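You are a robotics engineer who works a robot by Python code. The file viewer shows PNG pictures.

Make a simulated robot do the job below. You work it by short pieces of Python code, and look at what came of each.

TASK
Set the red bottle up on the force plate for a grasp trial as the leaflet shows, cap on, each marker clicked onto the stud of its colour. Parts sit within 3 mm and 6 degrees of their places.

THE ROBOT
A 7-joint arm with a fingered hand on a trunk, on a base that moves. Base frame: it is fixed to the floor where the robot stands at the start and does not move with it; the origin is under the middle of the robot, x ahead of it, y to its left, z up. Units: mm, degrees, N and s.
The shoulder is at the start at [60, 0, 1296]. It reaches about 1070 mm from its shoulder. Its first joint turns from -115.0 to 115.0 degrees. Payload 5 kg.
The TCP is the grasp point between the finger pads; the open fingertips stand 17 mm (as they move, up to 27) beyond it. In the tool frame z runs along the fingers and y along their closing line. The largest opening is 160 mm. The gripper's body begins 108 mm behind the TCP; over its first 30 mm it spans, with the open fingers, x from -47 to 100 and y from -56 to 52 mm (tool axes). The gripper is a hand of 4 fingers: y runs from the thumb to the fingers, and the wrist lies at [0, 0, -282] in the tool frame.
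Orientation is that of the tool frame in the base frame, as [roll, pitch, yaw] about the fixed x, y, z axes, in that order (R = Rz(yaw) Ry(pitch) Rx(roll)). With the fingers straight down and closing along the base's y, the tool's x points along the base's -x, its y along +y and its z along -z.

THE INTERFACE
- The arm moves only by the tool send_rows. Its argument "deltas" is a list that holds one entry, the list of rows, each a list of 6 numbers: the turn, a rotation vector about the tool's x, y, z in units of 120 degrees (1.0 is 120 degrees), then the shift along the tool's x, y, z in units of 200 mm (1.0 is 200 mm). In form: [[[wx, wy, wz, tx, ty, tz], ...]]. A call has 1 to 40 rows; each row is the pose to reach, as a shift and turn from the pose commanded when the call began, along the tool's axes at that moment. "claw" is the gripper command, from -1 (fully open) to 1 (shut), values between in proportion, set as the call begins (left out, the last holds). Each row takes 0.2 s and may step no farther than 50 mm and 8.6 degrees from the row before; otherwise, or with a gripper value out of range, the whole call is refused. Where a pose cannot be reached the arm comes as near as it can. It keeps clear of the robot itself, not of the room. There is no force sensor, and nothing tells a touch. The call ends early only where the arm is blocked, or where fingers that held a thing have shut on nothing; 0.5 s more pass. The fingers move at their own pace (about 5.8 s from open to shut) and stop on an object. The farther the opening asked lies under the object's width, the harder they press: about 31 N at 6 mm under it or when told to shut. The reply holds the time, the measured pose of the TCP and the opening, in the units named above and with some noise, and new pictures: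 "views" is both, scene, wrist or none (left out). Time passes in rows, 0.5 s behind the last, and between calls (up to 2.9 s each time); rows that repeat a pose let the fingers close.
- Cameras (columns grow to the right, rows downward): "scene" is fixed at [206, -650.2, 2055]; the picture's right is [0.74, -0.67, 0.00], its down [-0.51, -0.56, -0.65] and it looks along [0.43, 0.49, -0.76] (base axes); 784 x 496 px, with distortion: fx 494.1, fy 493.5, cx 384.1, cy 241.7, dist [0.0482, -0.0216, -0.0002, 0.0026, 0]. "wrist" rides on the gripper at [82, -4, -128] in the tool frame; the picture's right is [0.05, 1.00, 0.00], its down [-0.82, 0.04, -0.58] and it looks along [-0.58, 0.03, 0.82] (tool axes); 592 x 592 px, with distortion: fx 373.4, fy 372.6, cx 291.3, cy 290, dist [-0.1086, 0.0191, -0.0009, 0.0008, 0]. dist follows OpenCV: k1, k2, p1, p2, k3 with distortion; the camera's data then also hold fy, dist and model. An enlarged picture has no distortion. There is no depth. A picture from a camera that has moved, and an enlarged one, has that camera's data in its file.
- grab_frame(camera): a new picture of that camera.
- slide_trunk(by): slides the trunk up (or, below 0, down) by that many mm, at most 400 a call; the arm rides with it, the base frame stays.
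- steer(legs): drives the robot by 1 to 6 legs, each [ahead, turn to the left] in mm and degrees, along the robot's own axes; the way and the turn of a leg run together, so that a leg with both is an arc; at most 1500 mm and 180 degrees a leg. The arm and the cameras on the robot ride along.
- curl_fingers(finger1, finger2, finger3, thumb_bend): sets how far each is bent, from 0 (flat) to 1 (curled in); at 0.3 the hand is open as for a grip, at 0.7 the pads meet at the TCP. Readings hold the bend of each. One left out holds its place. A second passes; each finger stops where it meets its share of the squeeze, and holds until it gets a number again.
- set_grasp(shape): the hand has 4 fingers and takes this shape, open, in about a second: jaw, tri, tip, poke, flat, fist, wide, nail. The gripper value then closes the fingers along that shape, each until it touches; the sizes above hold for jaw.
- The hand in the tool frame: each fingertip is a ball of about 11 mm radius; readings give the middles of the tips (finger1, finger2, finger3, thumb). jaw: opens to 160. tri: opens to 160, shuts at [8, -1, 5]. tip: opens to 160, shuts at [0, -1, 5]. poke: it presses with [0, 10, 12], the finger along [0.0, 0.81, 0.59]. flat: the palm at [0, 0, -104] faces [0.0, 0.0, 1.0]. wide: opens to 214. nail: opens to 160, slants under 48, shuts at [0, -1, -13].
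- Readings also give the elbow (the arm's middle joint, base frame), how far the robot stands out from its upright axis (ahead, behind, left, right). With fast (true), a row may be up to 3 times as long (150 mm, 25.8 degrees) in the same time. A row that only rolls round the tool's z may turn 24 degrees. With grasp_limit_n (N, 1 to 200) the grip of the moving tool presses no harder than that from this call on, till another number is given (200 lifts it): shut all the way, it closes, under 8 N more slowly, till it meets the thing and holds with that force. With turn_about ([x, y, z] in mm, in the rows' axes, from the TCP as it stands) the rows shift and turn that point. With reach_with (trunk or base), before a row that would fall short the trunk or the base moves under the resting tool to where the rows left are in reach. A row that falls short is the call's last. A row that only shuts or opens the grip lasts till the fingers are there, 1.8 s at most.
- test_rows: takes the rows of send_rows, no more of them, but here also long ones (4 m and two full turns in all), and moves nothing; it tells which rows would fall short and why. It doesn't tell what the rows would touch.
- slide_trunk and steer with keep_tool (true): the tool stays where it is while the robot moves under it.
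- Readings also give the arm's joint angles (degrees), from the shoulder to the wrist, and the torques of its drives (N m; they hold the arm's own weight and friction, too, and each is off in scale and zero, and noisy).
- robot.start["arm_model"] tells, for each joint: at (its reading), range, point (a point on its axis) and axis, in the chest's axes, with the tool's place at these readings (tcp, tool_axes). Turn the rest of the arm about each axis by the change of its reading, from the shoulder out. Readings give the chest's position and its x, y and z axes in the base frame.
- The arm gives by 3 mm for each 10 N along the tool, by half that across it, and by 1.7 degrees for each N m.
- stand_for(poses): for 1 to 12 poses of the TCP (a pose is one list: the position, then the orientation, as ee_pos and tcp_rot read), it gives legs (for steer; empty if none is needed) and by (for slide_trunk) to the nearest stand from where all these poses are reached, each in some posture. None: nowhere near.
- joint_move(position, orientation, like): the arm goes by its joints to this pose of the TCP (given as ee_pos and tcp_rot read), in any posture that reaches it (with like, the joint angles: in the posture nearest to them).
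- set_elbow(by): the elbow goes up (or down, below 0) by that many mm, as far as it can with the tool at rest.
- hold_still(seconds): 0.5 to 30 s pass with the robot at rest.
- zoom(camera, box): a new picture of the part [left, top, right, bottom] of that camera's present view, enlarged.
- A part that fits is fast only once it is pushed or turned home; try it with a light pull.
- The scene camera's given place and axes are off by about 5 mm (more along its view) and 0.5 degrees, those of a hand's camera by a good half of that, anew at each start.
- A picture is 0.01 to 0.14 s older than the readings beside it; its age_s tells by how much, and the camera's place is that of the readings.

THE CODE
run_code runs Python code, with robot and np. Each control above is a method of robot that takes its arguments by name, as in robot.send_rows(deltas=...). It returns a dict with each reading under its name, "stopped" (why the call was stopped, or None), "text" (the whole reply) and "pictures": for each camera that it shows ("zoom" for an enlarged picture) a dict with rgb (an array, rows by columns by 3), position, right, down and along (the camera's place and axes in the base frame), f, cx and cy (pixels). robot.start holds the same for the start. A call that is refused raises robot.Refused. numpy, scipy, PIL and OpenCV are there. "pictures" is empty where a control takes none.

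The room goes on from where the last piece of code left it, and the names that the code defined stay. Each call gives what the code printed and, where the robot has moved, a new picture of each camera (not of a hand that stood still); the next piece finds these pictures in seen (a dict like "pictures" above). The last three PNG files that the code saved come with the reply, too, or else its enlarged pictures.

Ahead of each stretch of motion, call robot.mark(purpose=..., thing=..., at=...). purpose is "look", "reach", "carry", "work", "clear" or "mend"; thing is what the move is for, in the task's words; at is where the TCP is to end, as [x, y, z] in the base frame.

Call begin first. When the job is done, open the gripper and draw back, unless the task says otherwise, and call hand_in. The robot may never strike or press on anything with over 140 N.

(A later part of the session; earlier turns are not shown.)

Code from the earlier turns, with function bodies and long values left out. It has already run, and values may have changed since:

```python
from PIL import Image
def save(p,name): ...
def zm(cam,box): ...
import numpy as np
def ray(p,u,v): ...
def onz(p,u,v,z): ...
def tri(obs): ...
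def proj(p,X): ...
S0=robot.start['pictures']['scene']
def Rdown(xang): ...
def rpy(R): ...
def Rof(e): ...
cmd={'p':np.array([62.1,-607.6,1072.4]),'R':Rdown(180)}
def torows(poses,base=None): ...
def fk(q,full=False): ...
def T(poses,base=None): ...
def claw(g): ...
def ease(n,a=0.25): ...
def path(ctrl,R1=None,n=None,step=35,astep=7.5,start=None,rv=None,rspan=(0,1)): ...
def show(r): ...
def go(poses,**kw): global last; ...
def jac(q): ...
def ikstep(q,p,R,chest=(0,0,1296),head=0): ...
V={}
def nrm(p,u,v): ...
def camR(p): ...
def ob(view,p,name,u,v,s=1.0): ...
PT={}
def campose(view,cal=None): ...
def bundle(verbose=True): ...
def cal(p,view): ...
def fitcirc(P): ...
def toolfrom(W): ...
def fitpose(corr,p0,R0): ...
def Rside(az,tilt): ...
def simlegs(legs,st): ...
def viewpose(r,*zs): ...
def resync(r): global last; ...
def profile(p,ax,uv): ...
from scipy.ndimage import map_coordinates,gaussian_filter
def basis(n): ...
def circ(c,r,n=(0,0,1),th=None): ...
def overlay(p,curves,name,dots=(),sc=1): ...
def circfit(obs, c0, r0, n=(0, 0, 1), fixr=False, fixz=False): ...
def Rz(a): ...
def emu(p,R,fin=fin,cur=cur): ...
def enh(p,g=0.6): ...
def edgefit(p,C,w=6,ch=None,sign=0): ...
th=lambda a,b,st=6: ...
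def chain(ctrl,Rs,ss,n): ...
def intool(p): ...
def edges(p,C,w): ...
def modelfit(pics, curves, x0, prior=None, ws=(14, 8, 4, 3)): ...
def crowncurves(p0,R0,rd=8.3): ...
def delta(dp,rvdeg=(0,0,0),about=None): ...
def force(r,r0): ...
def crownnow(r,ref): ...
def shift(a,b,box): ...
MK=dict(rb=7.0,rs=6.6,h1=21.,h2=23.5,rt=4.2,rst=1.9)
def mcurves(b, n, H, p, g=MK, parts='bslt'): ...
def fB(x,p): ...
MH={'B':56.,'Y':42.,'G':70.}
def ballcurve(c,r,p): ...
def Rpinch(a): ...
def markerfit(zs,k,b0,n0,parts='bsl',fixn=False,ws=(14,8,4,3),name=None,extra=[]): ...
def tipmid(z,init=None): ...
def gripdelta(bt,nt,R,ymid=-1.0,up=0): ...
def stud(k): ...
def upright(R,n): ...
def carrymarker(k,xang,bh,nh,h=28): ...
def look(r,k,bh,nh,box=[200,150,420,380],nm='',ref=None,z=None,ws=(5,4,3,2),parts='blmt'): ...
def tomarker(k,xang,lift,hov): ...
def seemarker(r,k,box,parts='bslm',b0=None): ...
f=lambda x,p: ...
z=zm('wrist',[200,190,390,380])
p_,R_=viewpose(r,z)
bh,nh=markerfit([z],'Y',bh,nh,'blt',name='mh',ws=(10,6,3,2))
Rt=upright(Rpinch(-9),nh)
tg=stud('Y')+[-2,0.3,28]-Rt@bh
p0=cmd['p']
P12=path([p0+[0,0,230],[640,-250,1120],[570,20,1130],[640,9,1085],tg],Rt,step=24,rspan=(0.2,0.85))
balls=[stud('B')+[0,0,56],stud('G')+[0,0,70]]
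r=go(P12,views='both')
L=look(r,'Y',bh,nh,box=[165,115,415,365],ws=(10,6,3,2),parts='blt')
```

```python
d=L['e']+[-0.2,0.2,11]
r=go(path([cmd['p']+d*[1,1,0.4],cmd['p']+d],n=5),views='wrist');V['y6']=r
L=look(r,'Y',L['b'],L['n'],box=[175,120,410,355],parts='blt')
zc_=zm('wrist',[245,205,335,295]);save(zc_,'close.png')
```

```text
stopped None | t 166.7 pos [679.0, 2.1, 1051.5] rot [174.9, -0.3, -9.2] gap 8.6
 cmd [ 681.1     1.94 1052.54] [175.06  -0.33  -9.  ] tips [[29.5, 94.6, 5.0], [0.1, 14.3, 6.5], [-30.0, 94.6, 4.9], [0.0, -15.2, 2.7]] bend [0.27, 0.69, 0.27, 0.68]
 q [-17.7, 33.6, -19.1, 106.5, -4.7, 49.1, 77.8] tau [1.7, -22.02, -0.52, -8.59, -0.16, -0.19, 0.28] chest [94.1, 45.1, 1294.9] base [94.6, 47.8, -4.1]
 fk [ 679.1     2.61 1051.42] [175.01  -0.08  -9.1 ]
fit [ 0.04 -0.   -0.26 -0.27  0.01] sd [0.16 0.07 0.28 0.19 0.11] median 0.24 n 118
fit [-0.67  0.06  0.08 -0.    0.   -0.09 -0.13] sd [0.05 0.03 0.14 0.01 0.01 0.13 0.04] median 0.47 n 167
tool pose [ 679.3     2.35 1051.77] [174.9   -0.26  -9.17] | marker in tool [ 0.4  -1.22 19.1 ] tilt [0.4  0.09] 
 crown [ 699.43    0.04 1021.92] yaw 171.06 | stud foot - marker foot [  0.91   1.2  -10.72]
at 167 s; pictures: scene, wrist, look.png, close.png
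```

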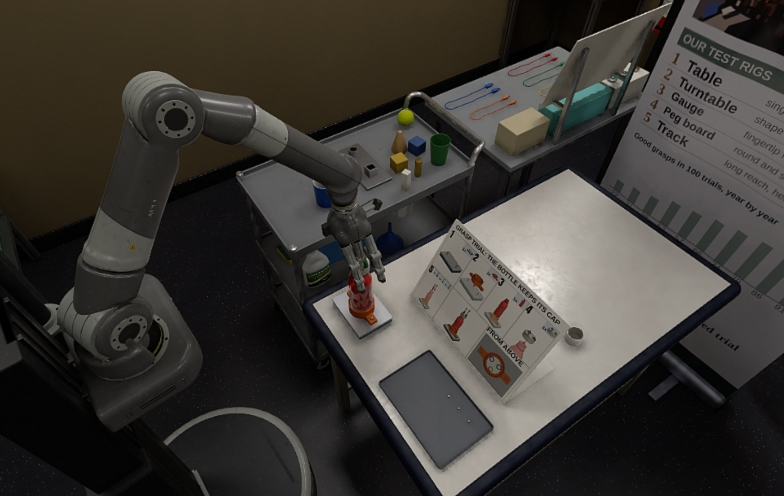

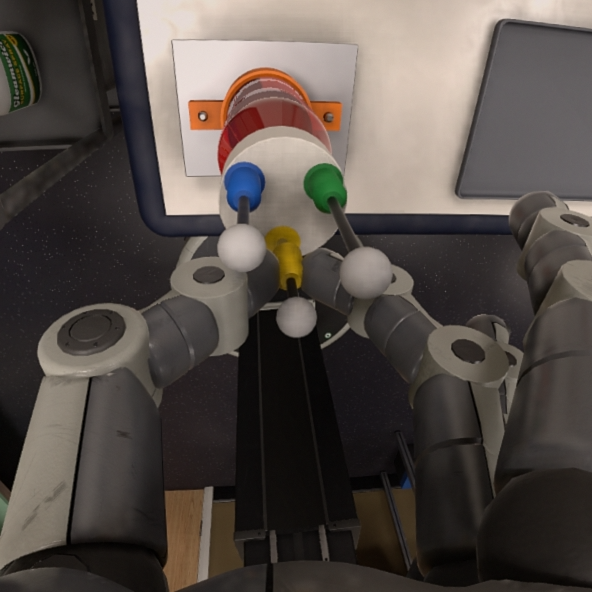

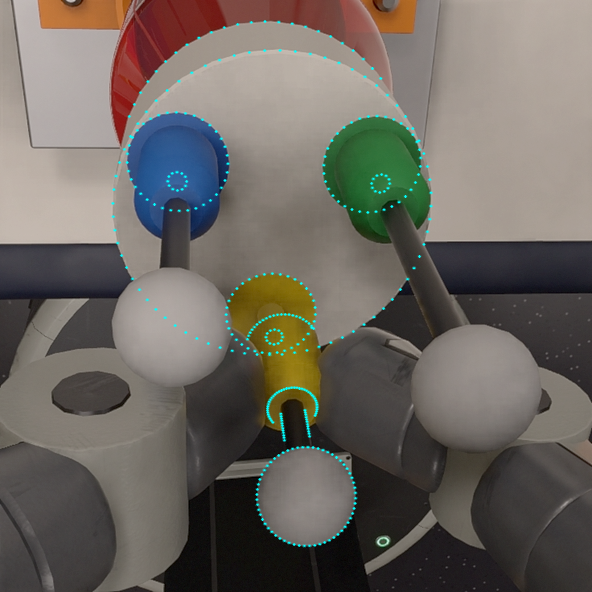

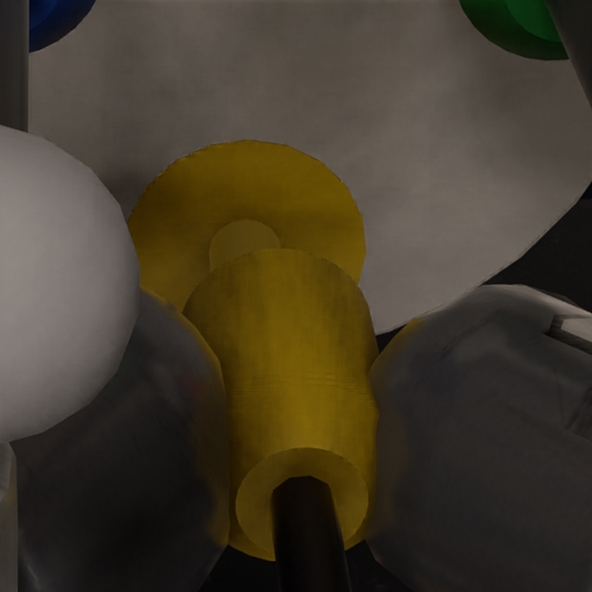

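```python
d=L['e']*[0.8,0.8,0]+[0,0,-0.8]
r=go(path([cmd['p']+d],n=2),views='wrist');V['y7']=r
L=look(r,'Y',L['b'],L['n'],box=[175,120,410,355],parts='blt',nm='a')
if np.hypot(*L['e'][:2])<0.75:
    d=L['e']*[0.8,0.8,1]+[0,0,-1.5]
    r=go(path([cmd['p']+d*[1,1,0.1],cmd['p']+d],n=6),views='wrist');V['y8']=r
    L=look(r,'Y',L['b'],L['n'],box=[175,120,410,355],parts='blt',ref=V['y7'],nm='b')
zc_=zm('wrist',[245,205,335,295]);save(zc_,'close.png')
```

```text
stopped None | t 167.4 pos [680.2, 3.4, 1050.4] rot [174.9, -0.3, -9.2] gap 8.6
 cmd [ 681.82    2.9  1051.74] [175.06  -0.33  -9.  ] tips [[29.5, 94.6, 5.0], [0.1, 14.3, 6.5], [-30.0, 94.6, 4.9], [0.0, -15.2, 2.7]] bend [0.27, 0.69, 0.27, 0.68]
 q [-17.8, 33.8, -19.1, 106.3, -4.6, 49.0, 77.9] tau [0.92, -22.13, -0.94, -8.37, -0.2, -0.2, 0.27] chest [94.2, 45.4, 1294.9] base [94.6, 47.8, -4.1]
 fk [ 680.78    3.83 1050.58] [174.99  -0.18  -9.08]
fit [ 0.    0.01  0.05  0.06 -0.  ] sd [0.17 0.06 0.28 0.19 0.11] median 0.25 n 119
fit [-0.47  0.13 -0.13 -0.    0.   -0.05 -0.12] sd [0.05 0.03 0.15 0.01 0.01 0.13 0.04] median 0.49 n 166
tool pose [ 680.32    3.33 1050.71] [174.9   -0.27  -9.14] | marker in tool [ 0.4  -1.22 19.15] tilt [0.33 0.11] 
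 crown [ 699.62   -0.04 1022.14] yaw 171.1 | stud foot - marker foot [ 0.07  0.14 -9.39] 
stopped None | t 168.7 pos [682.1, 3.1, 1042.1] rot [174.9, -0.3, -9.2] gap 8.6
 cmd [ 681.88    3.01 1040.84] [175.06  -0.33  -9.  ] tips [[29.5, 94.6, 5.0], [0.1, 14.3, 6.5], [-30.0, 94.6, 4.9], [0.0, -15.2, 2.7]] bend [0.27, 0.69, 0.27, 0.68]
 q [-17.6, 34.7, -18.8, 106.3, -4.0, 47.8, 78.1] tau [1.22, -20.76, -0.63, -7.62, -0.1, -0.28, 0.29] chest [93.8, 45.3, 1295.0] base [94.6, 47.8, -4.1]
 fk [ 681.57    4.08 1042.41] [174.98  -0.31  -8.99]
fit [-0.22  0.06 -0.24 -0.23 -0.06] sd [0.18 0.08 0.27 0.23 0.13] median 0.13 n 102
fit [ 1.31  0.37  0.63  0.    0.   -0.21 -0.13] sd [0.05 0.03 0.17 0.01 0.01 0.14 0.04] median 0.48 n 160
tool pose [ 682.4     3.02 1041.15] [174.94  -0.3   -9.18] | marker in tool [ 0.18 -1.15 18.91] tilt [0.53 0.1 ] 
 crown [ 701.32   -0.62 1021.41] yaw 170.94 | stud foot - marker foot [-0.09 -0.09 -0.8 ] ('F', array([-0.41,  0.  ,  3.27]))
at 169 s; pictures: scene, wrist, looka.png, lookb.png, close.png
```

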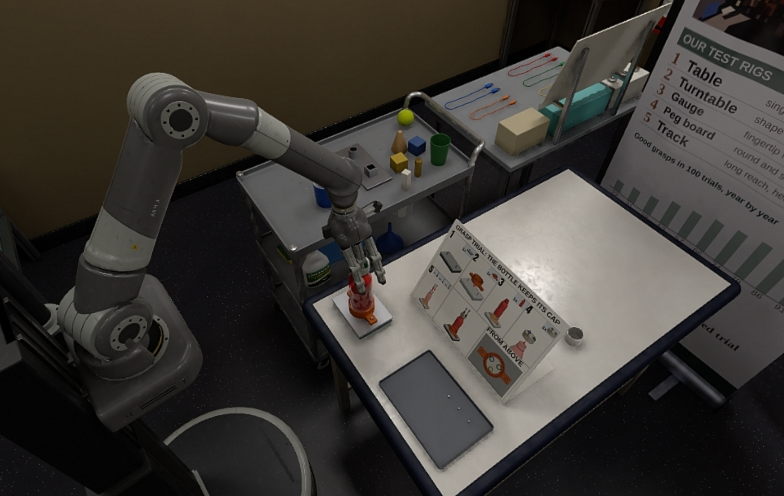

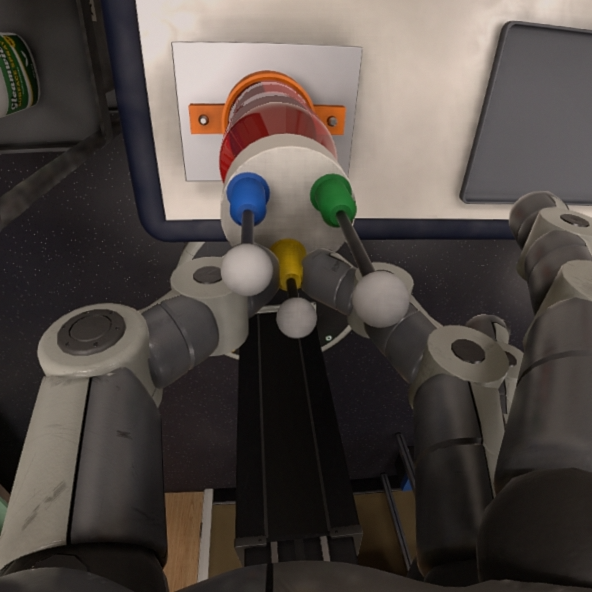

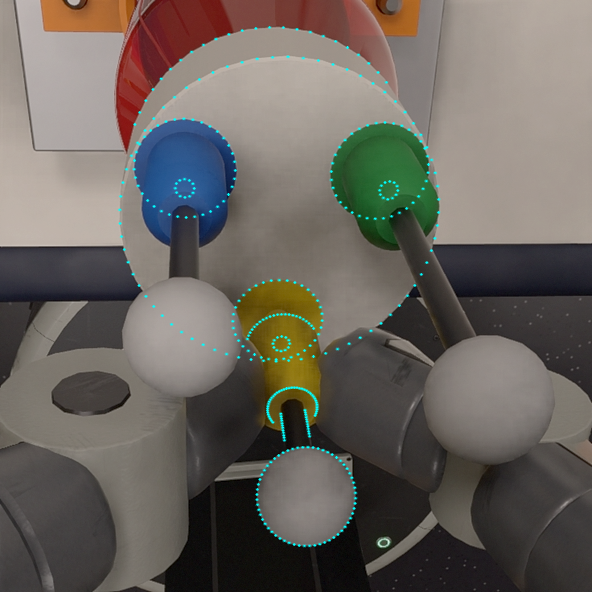

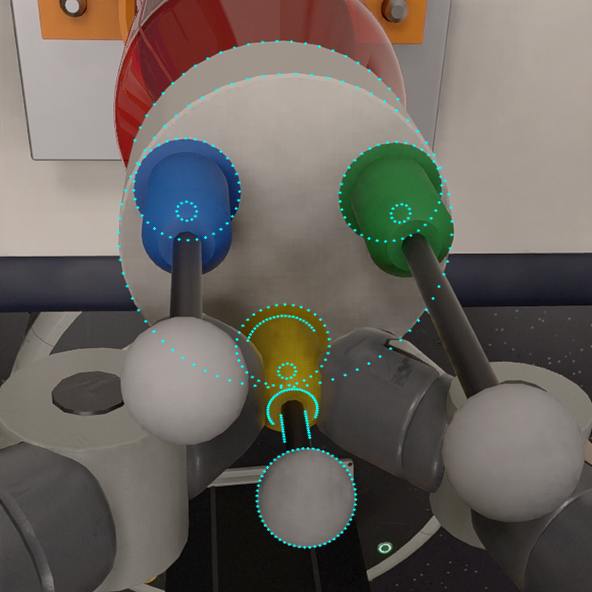

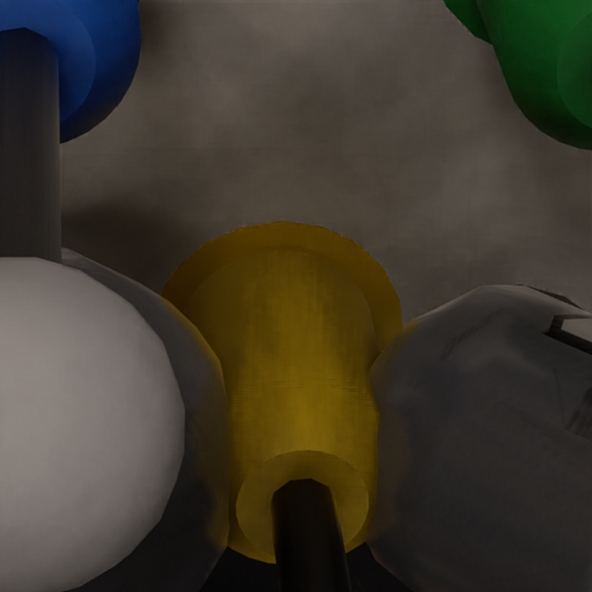

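```python
robot.mark(purpose='work',thing='yellow marker',at=cmd['p'].tolist())
r=go(path([cmd['p']+[-1.0,0,-7]],n=4),grasp_limit_n=31,views='wrist');V['y9']=r
L=look(r,'Y',L['b']-[0,0,0.8],L['n'],box=[175,120,425,370],parts='blt',ref=V['y7'],nm='a')
r=go(path([cmd['p']+[0.8,0,12]],n=4),views='wrist');V['y10']=r
L=look(r,'Y',L['b']+[0,-0.4,0.7],nh,box=[175,120,425,370],parts='blt',ref=V['y7'],nm='b')
zc_=zm('wrist',[245,205,335,295]);save(zc_,'close.png')
```

```text
stopped None | t 169.7 pos [681.0, 3.9, 1040.2] rot [175.4, -0.7, -9.2] gap 9.2
 cmd [ 680.88    3.01 1033.84] [175.06  -0.33  -9.  ] tips [[29.5, 94.6, 5.0], [0.1, 14.3, 6.5], [-30.0, 94.6, 4.9], [0.5, -13.8, 3.4]] bend [0.27, 0.69, 0.27, 0.68]
 q [-16.5, 34.7, -17.4, 106.5, -4.5, 47.0, 78.9] tau [2.27, -13.79, 0.56, -4.2, 0.02, -0.2, 0.21] chest [93.0, 44.5, 1294.9] base [94.6, 47.8, -4.1]
 fk [ 681.23    4.31 1039.92] [175.24  -0.55  -8.94]
fit [-0.14  0.74  0.19 -0.1  -0.31] sd [0.18 0.08 0.29 0.23 0.13] median 0.18 n 103
fit [ 0.45 -0.93 -0.3  -0.    0.    0.25 -0.13] sd [0.05 0.03 0.16 0.01 0.01 0.16 0.04] median 0.48 n 160
tool pose [ 681.49    4.79 1040.56] [175.3   -0.6   -9.11] | marker in tool [ 0.04 -0.42 18.3 ] tilt [0.33 0.08] 
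 crown [ 700.69    0.87 1022.23] yaw 171.4 | stud foot - marker foot [ 0.32  0.04 -0.07] ('F', array([-0.37,  0.54, 16.34]))
stopped None | t 170.9 pos [680.0, 4.2, 1046.3] rot [175.1, -0.2, -9.2] gap 8.8
 cmd [ 681.68    3.01 1045.84] [175.06  -0.33  -9.  ] tips [[29.5, 94.6, 5.0], [0.1, 14.3, 6.5], [-30.0, 94.6, 4.9], [0.0, -14.6, 3.0]] bend [0.27, 0.69, 0.27, 0.68]
 q [-16.8, 34.1, -17.8, 106.5, -5.2, 48.1, 78.9] tau [1.25, -21.74, -0.51, -8.55, -0.3, -0.04, 0.28] chest [94.9, 45.1, 1295.2] base [94.6, 47.8, -4.1]
 fk [ 680.96    3.65 1045.56] [174.97  -0.21  -9.07]
fit [-0.04 -0.01 -0.13 -1.14  0.14] sd [0.18 0.08 0.3  0.24 0.13] median 0.23 n 104
fit [-1.27 -0.1  -4.43 -0.   -0.    0.22 -0.07] sd [0.06 0.03 0.16 0.01 0.01 0.12 0.03] median 0.45 n 161
tool pose [ 680.      4.28 1045.87] [174.99  -0.21  -9.11] | marker in tool [-0.01 -0.82 18.87] tilt [ 1.23 -0.26] 
 crown [ 698.91    0.68 1026.4 ] yaw 171.37 | stud foot - marker foot [ 0.15  0.09 -0.61] ('F', array([ 0.59,  0.11, -0.53]))
at 171 s; pictures: scene, wrist, looka.png, lookb.png, close.png
```

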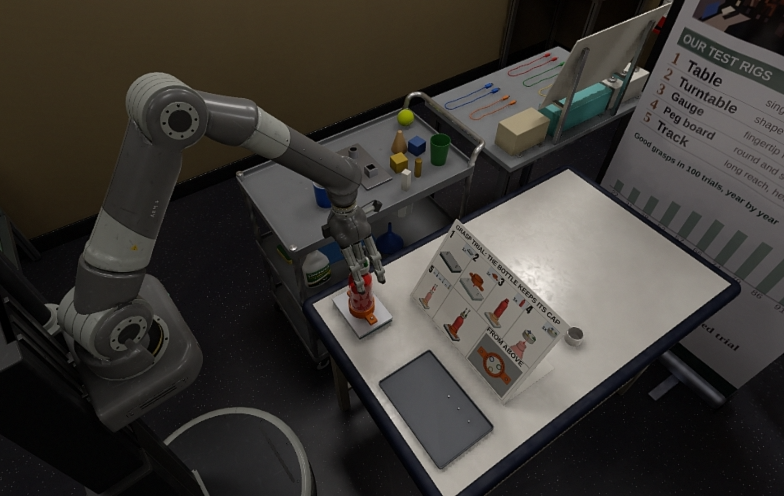

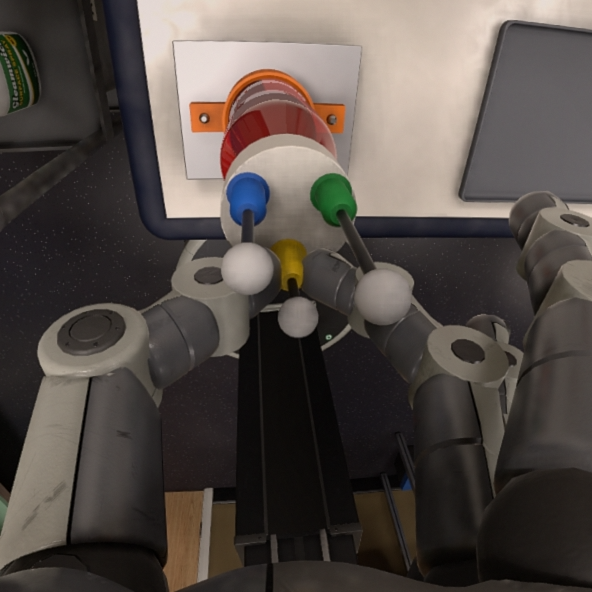

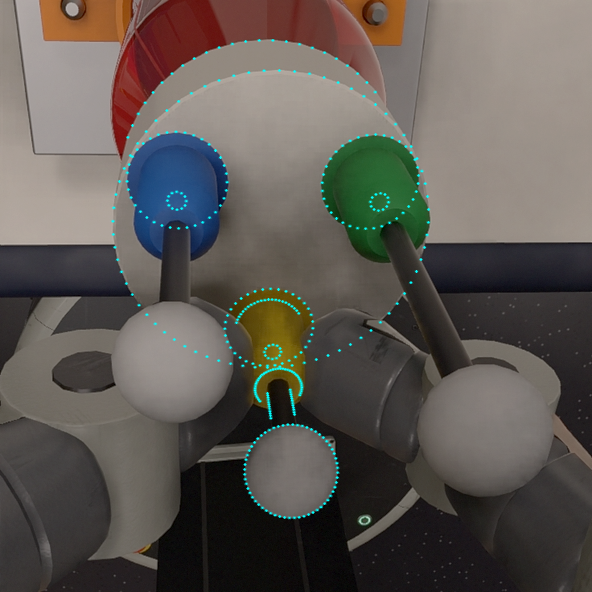

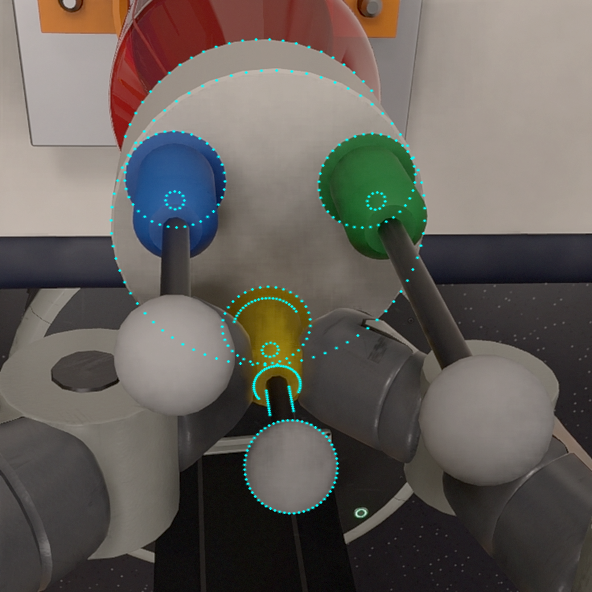

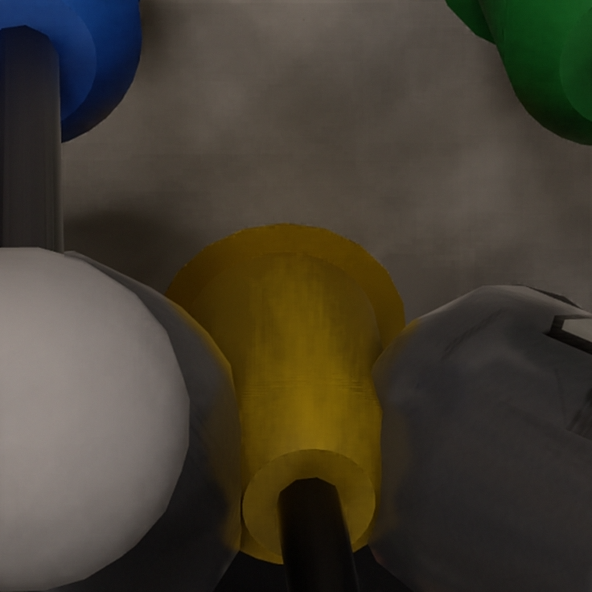

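```python
r=go(path([cmd['p']+[0,-0.3,-5.0]],n=3));print('F',force(r,V['y7']))
robot.mark(purpose='clear',thing='yellow marker',at=[540,-60,1170])
r=go([(cmd['p']+[0,0,0.8],cmd['R'])]*5,claw=claw(50),views='wrist');V['y11']=r
L=look(r,'Y',L['b'],nh,box=[175,120,425,370],ws=(8,5,3,2),parts='bst')
```

```text
stopped None | t 171.8 pos [680.4, 4.3, 1041.0] rot [175.1, -0.2, -9.2] gap 8.8
 cmd [ 681.68    2.71 1040.84] [175.06  -0.33  -9.  ] tips [[29.5, 94.6, 5.0], [0.1, 14.3, 6.5], [-30.0, 94.6, 4.9], [0.0, -14.6, 3.0]] bend [0.27, 0.69, 0.27, 0.68]
 q [-16.7, 34.6, -17.7, 106.4, -4.9, 47.7, 79.0] tau [1.12, -22.01, -0.8, -8.38, -0.16, -0.21, 0.29] chest [94.8, 45.1, 1295.2] base [94.6, 47.8, -4.1]
 fk [ 681.37    3.64 1041.5 ] [174.98  -0.17  -9.17]
F [-0.1  -0.08  0.29]
stopped None | t 174.7 pos [681.5, 3.8, 1042.4] rot [175.1, -0.2, -9.2] gap 49.3
 cmd [ 681.68    2.71 1041.64] [175.06  -0.33  -9.  ] tips [[30.1, 125.6, -15.5], [0.2, 35.4, 6.0], [-30.4, 116.0, -8.2], [0.1, -38.1, 4.0]] bend [0.02, 0.58, 0.08, 0.58]
 q [-16.7, 34.6, -17.7, 106.3, -4.9, 47.8, 78.9] tau [1.72, -21.8, -0.55, -8.46, -0.2, -0.08, 0.26] chest [94.8, 45.2, 1295.2] base [94.6, 47.8, -4.1]
 fk [ 681.92    3.94 1041.92] [175.01  -0.18  -9.11]
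fit [-0.2  -0.8  -0.32 -1.06  0.07] sd [0.19 0.06 0.33 0.27 0.11] median 0.22 n 114
fit [ 0.4  -0.91 -0.97 -0.    0.   -0.25 -0.13] sd [0.06 0.03 0.16 0.01 0.01 0.13 0.04] median 0.48 n 170
tool pose [ 681.97    3.96 1042.52] [175.05  -0.24  -9.12] | marker in tool [-0.21 -1.62 18.55] tilt [ 1.13 -0.24] 
 crown [ 700.65    0.92 1022.89] yaw 170.9 | stud foot - marker foot [ 0.   -0.06 -1.02]
at 175 s; pictures: scene, wrist, look.png
```

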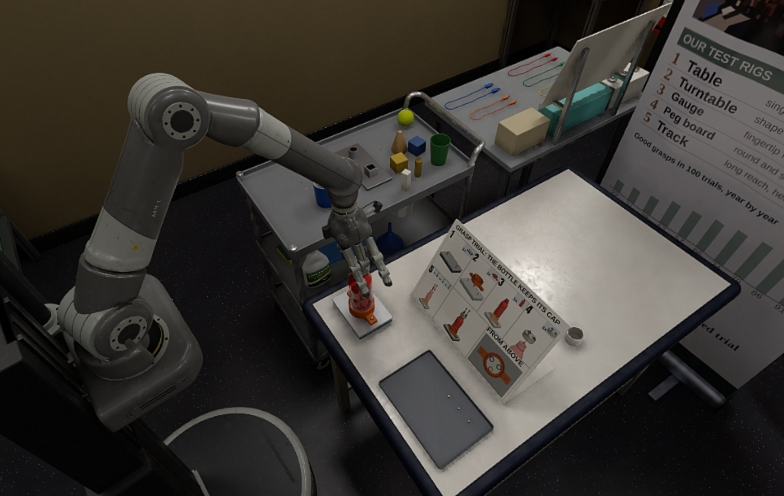

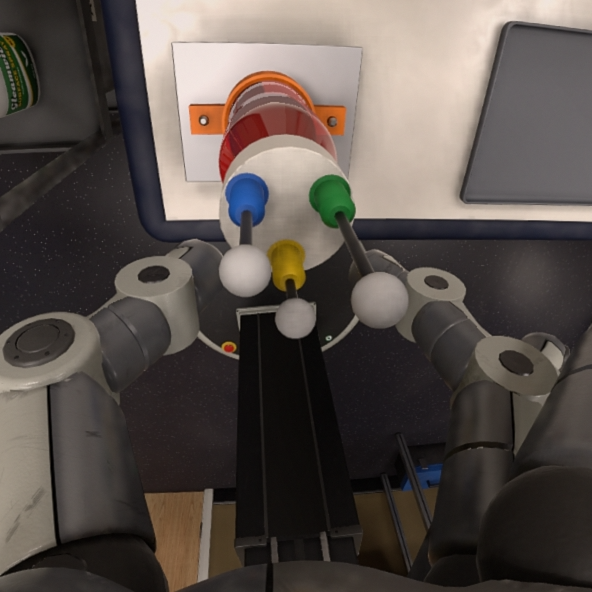

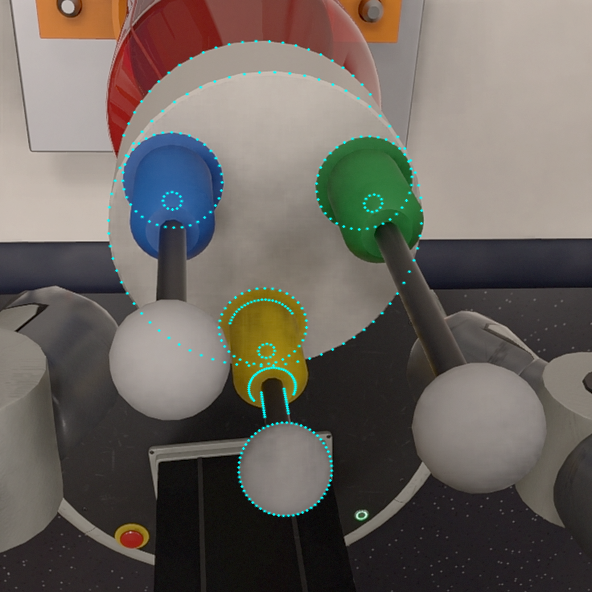

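```python
robot.mark(purpose='clear',thing='yellow marker',at=[612,60,1230])
P13=path([cmd['p']+[-50,8,40],[615,20,1150],[612,60,1230]],Rdown(-9),step=24);print(T(P13))
r=go(P13,claw=-1,views='both');V['end']=r
e1_=zm('wrist',[300,0,480,160])
e2_=zm('scene',[322,228,402,292])
e3_=zm('scene',[305,230,425,345])
```

```text
every row is in reach
stopped None | t 177.6 pos [611.9, 61.1, 1229.5] rot [179.8, 0.0, -9.0] gap 158.1
 cmd [ 612.   60. 1230.] [180.   0.  -9.] tips [[30.1, 125.6, -15.5], [-0.3, 90.2, 5.9], [-30.2, 122.1, -12.9], [-0.1, -92.5, 4.0]] bend [0.02, 0.3, 0.02, 0.31]
 q [-24.1, 8.9, -19.1, 111.2, -16.6, 70.9, 79.4] tau [1.83, -13.94, 0.83, -10.25, -0.13, -0.04, 0.22] chest [94.7, 45.2, 1295.2] base [94.6, 47.8, -4.1]
 fk [ 611.92   61.25 1230.29] [179.71  -0.17  -9.17]
at 178 s; pictures: scene, wrist, 303_zoom.png, 304_zoom.png, 305_zoom.png
```

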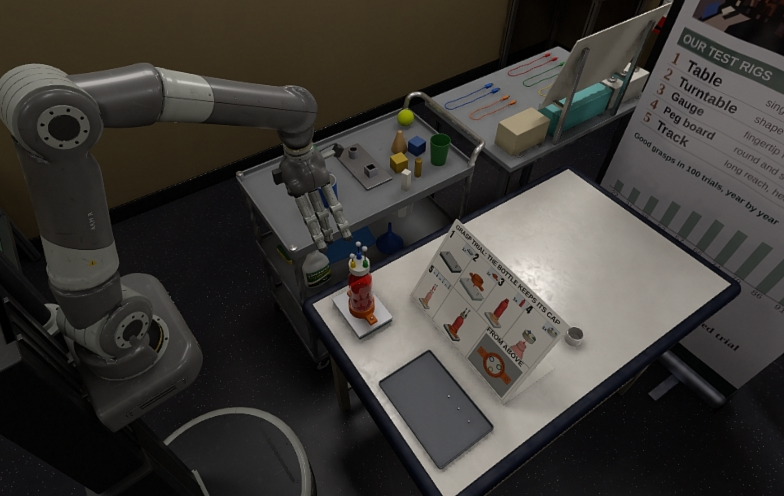

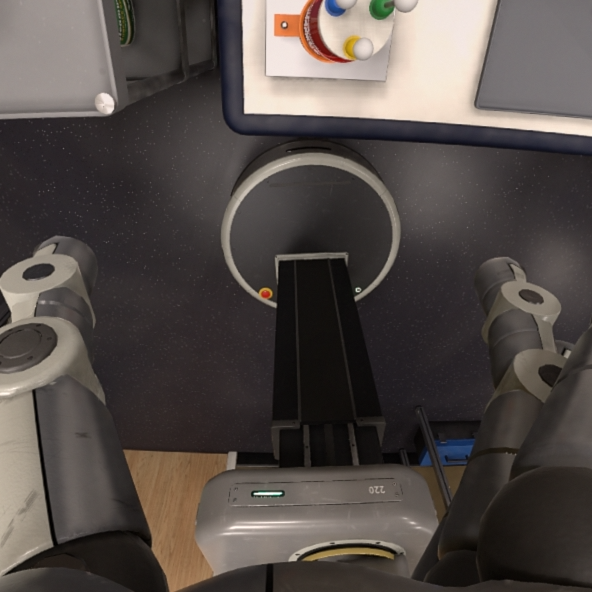

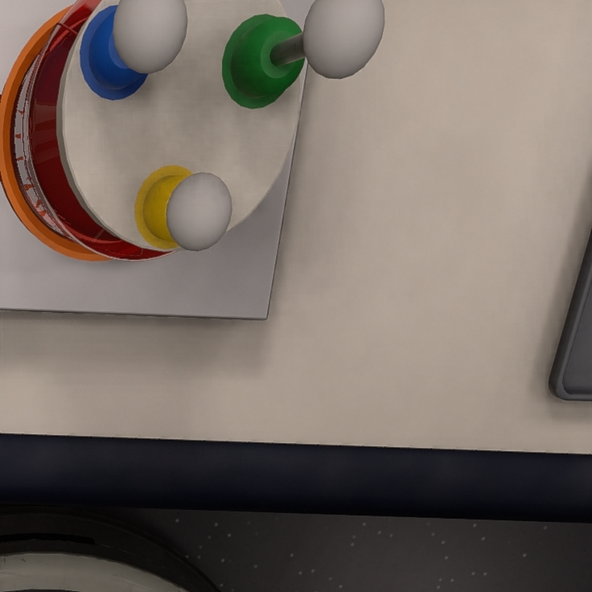

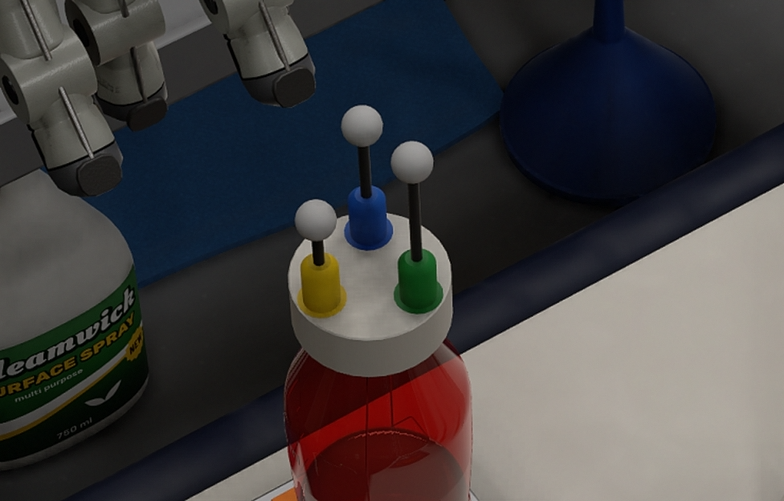

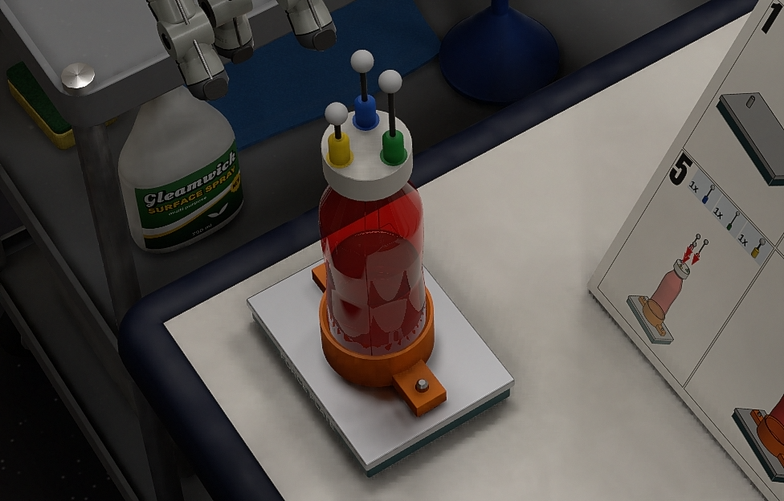

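```python
p_,R_=viewpose(V['end'],e1_,seen['wrist']);pw=cal(e1_,(p_,R_));ps=cal(e2_,'S')
print('plate corner',proj(pw,PT['pc4']),'seen (268,320)')
PC=(PT['pinA']+PT['pinB'])/2;d=PT['pinA']-PT['pinB'];CY=np.degrees(np.arctan2(d[1],d[0]))+90;CC=np.r_[PC[:2],1022.0]
for k,(a,b) in {'B':((362,126),(150,27)),'G':((412,162),(344,30)),'Y':((315.5,220),(199.5,211))}.items():
    X,e=tri([(ps,*a),(pw,*b)]);print(k,X,'off its place by',X-stud(k)-[0,0,MH[k]],np.round(e,2))
pose,f=crowncurves(CC,Rz(CY),8.5)
overlay(ps,f(np.zeros(7),ps)+sum([mcurves(stud(k),[0,0,1],MH[k],ps,MK,'bl') for k in 'BGY'],[]),'final.png')
a=seen['scene']['rgb'].astype(float);b=S0['rgb'].astype(float)
Image.fromarray(np.clip(np.abs(gaussian_filter(a-b,(1,1,0)))*4,0,255).astype(np.uint8)).save('diff.png')
```

```text
plate corner [[267.32 316.7 ]] seen (268,320)
B [ 711.88   15.12 1077.62] off its place by [ 0.18 -0.03 -0.38] [0.14 0.14]
G [ 706.72  -17.4  1091.87] off its place by [-0.27  0.11 -0.13] [0.08 0.08]
Y [ 681.31    3.34 1063.79] off its place by [ 0.24  0.43 -0.41] [0.04 0.04]
at 178 s; pictures: final.png, diff.png
```

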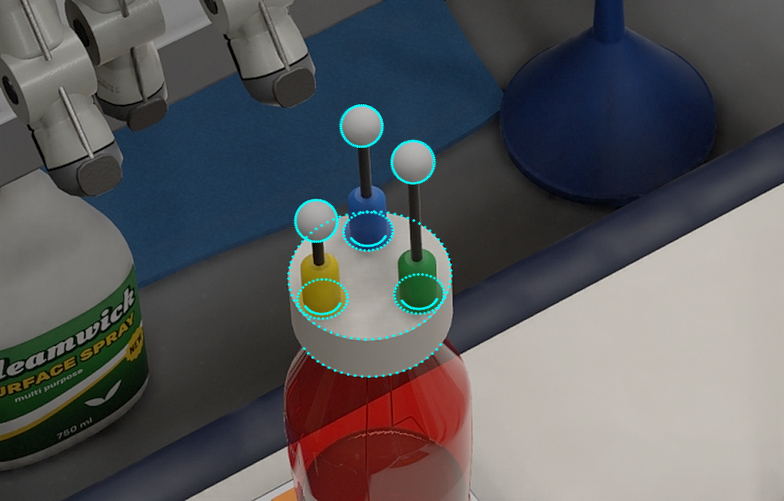

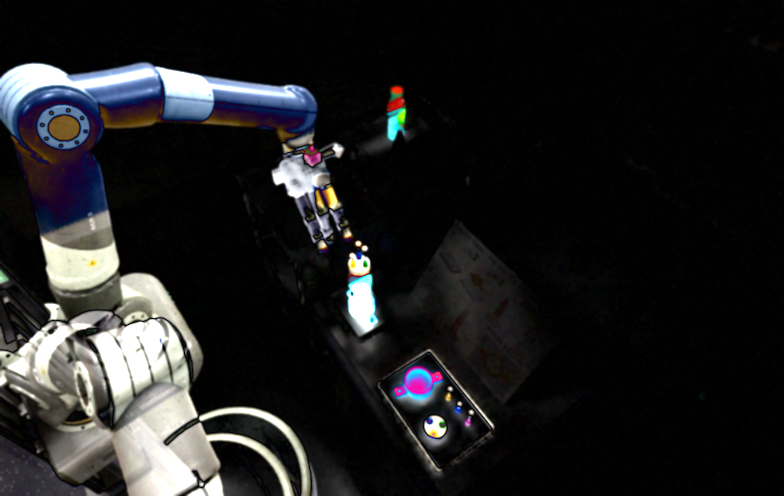

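Request:
hand_in()

```text
Handed in.
```

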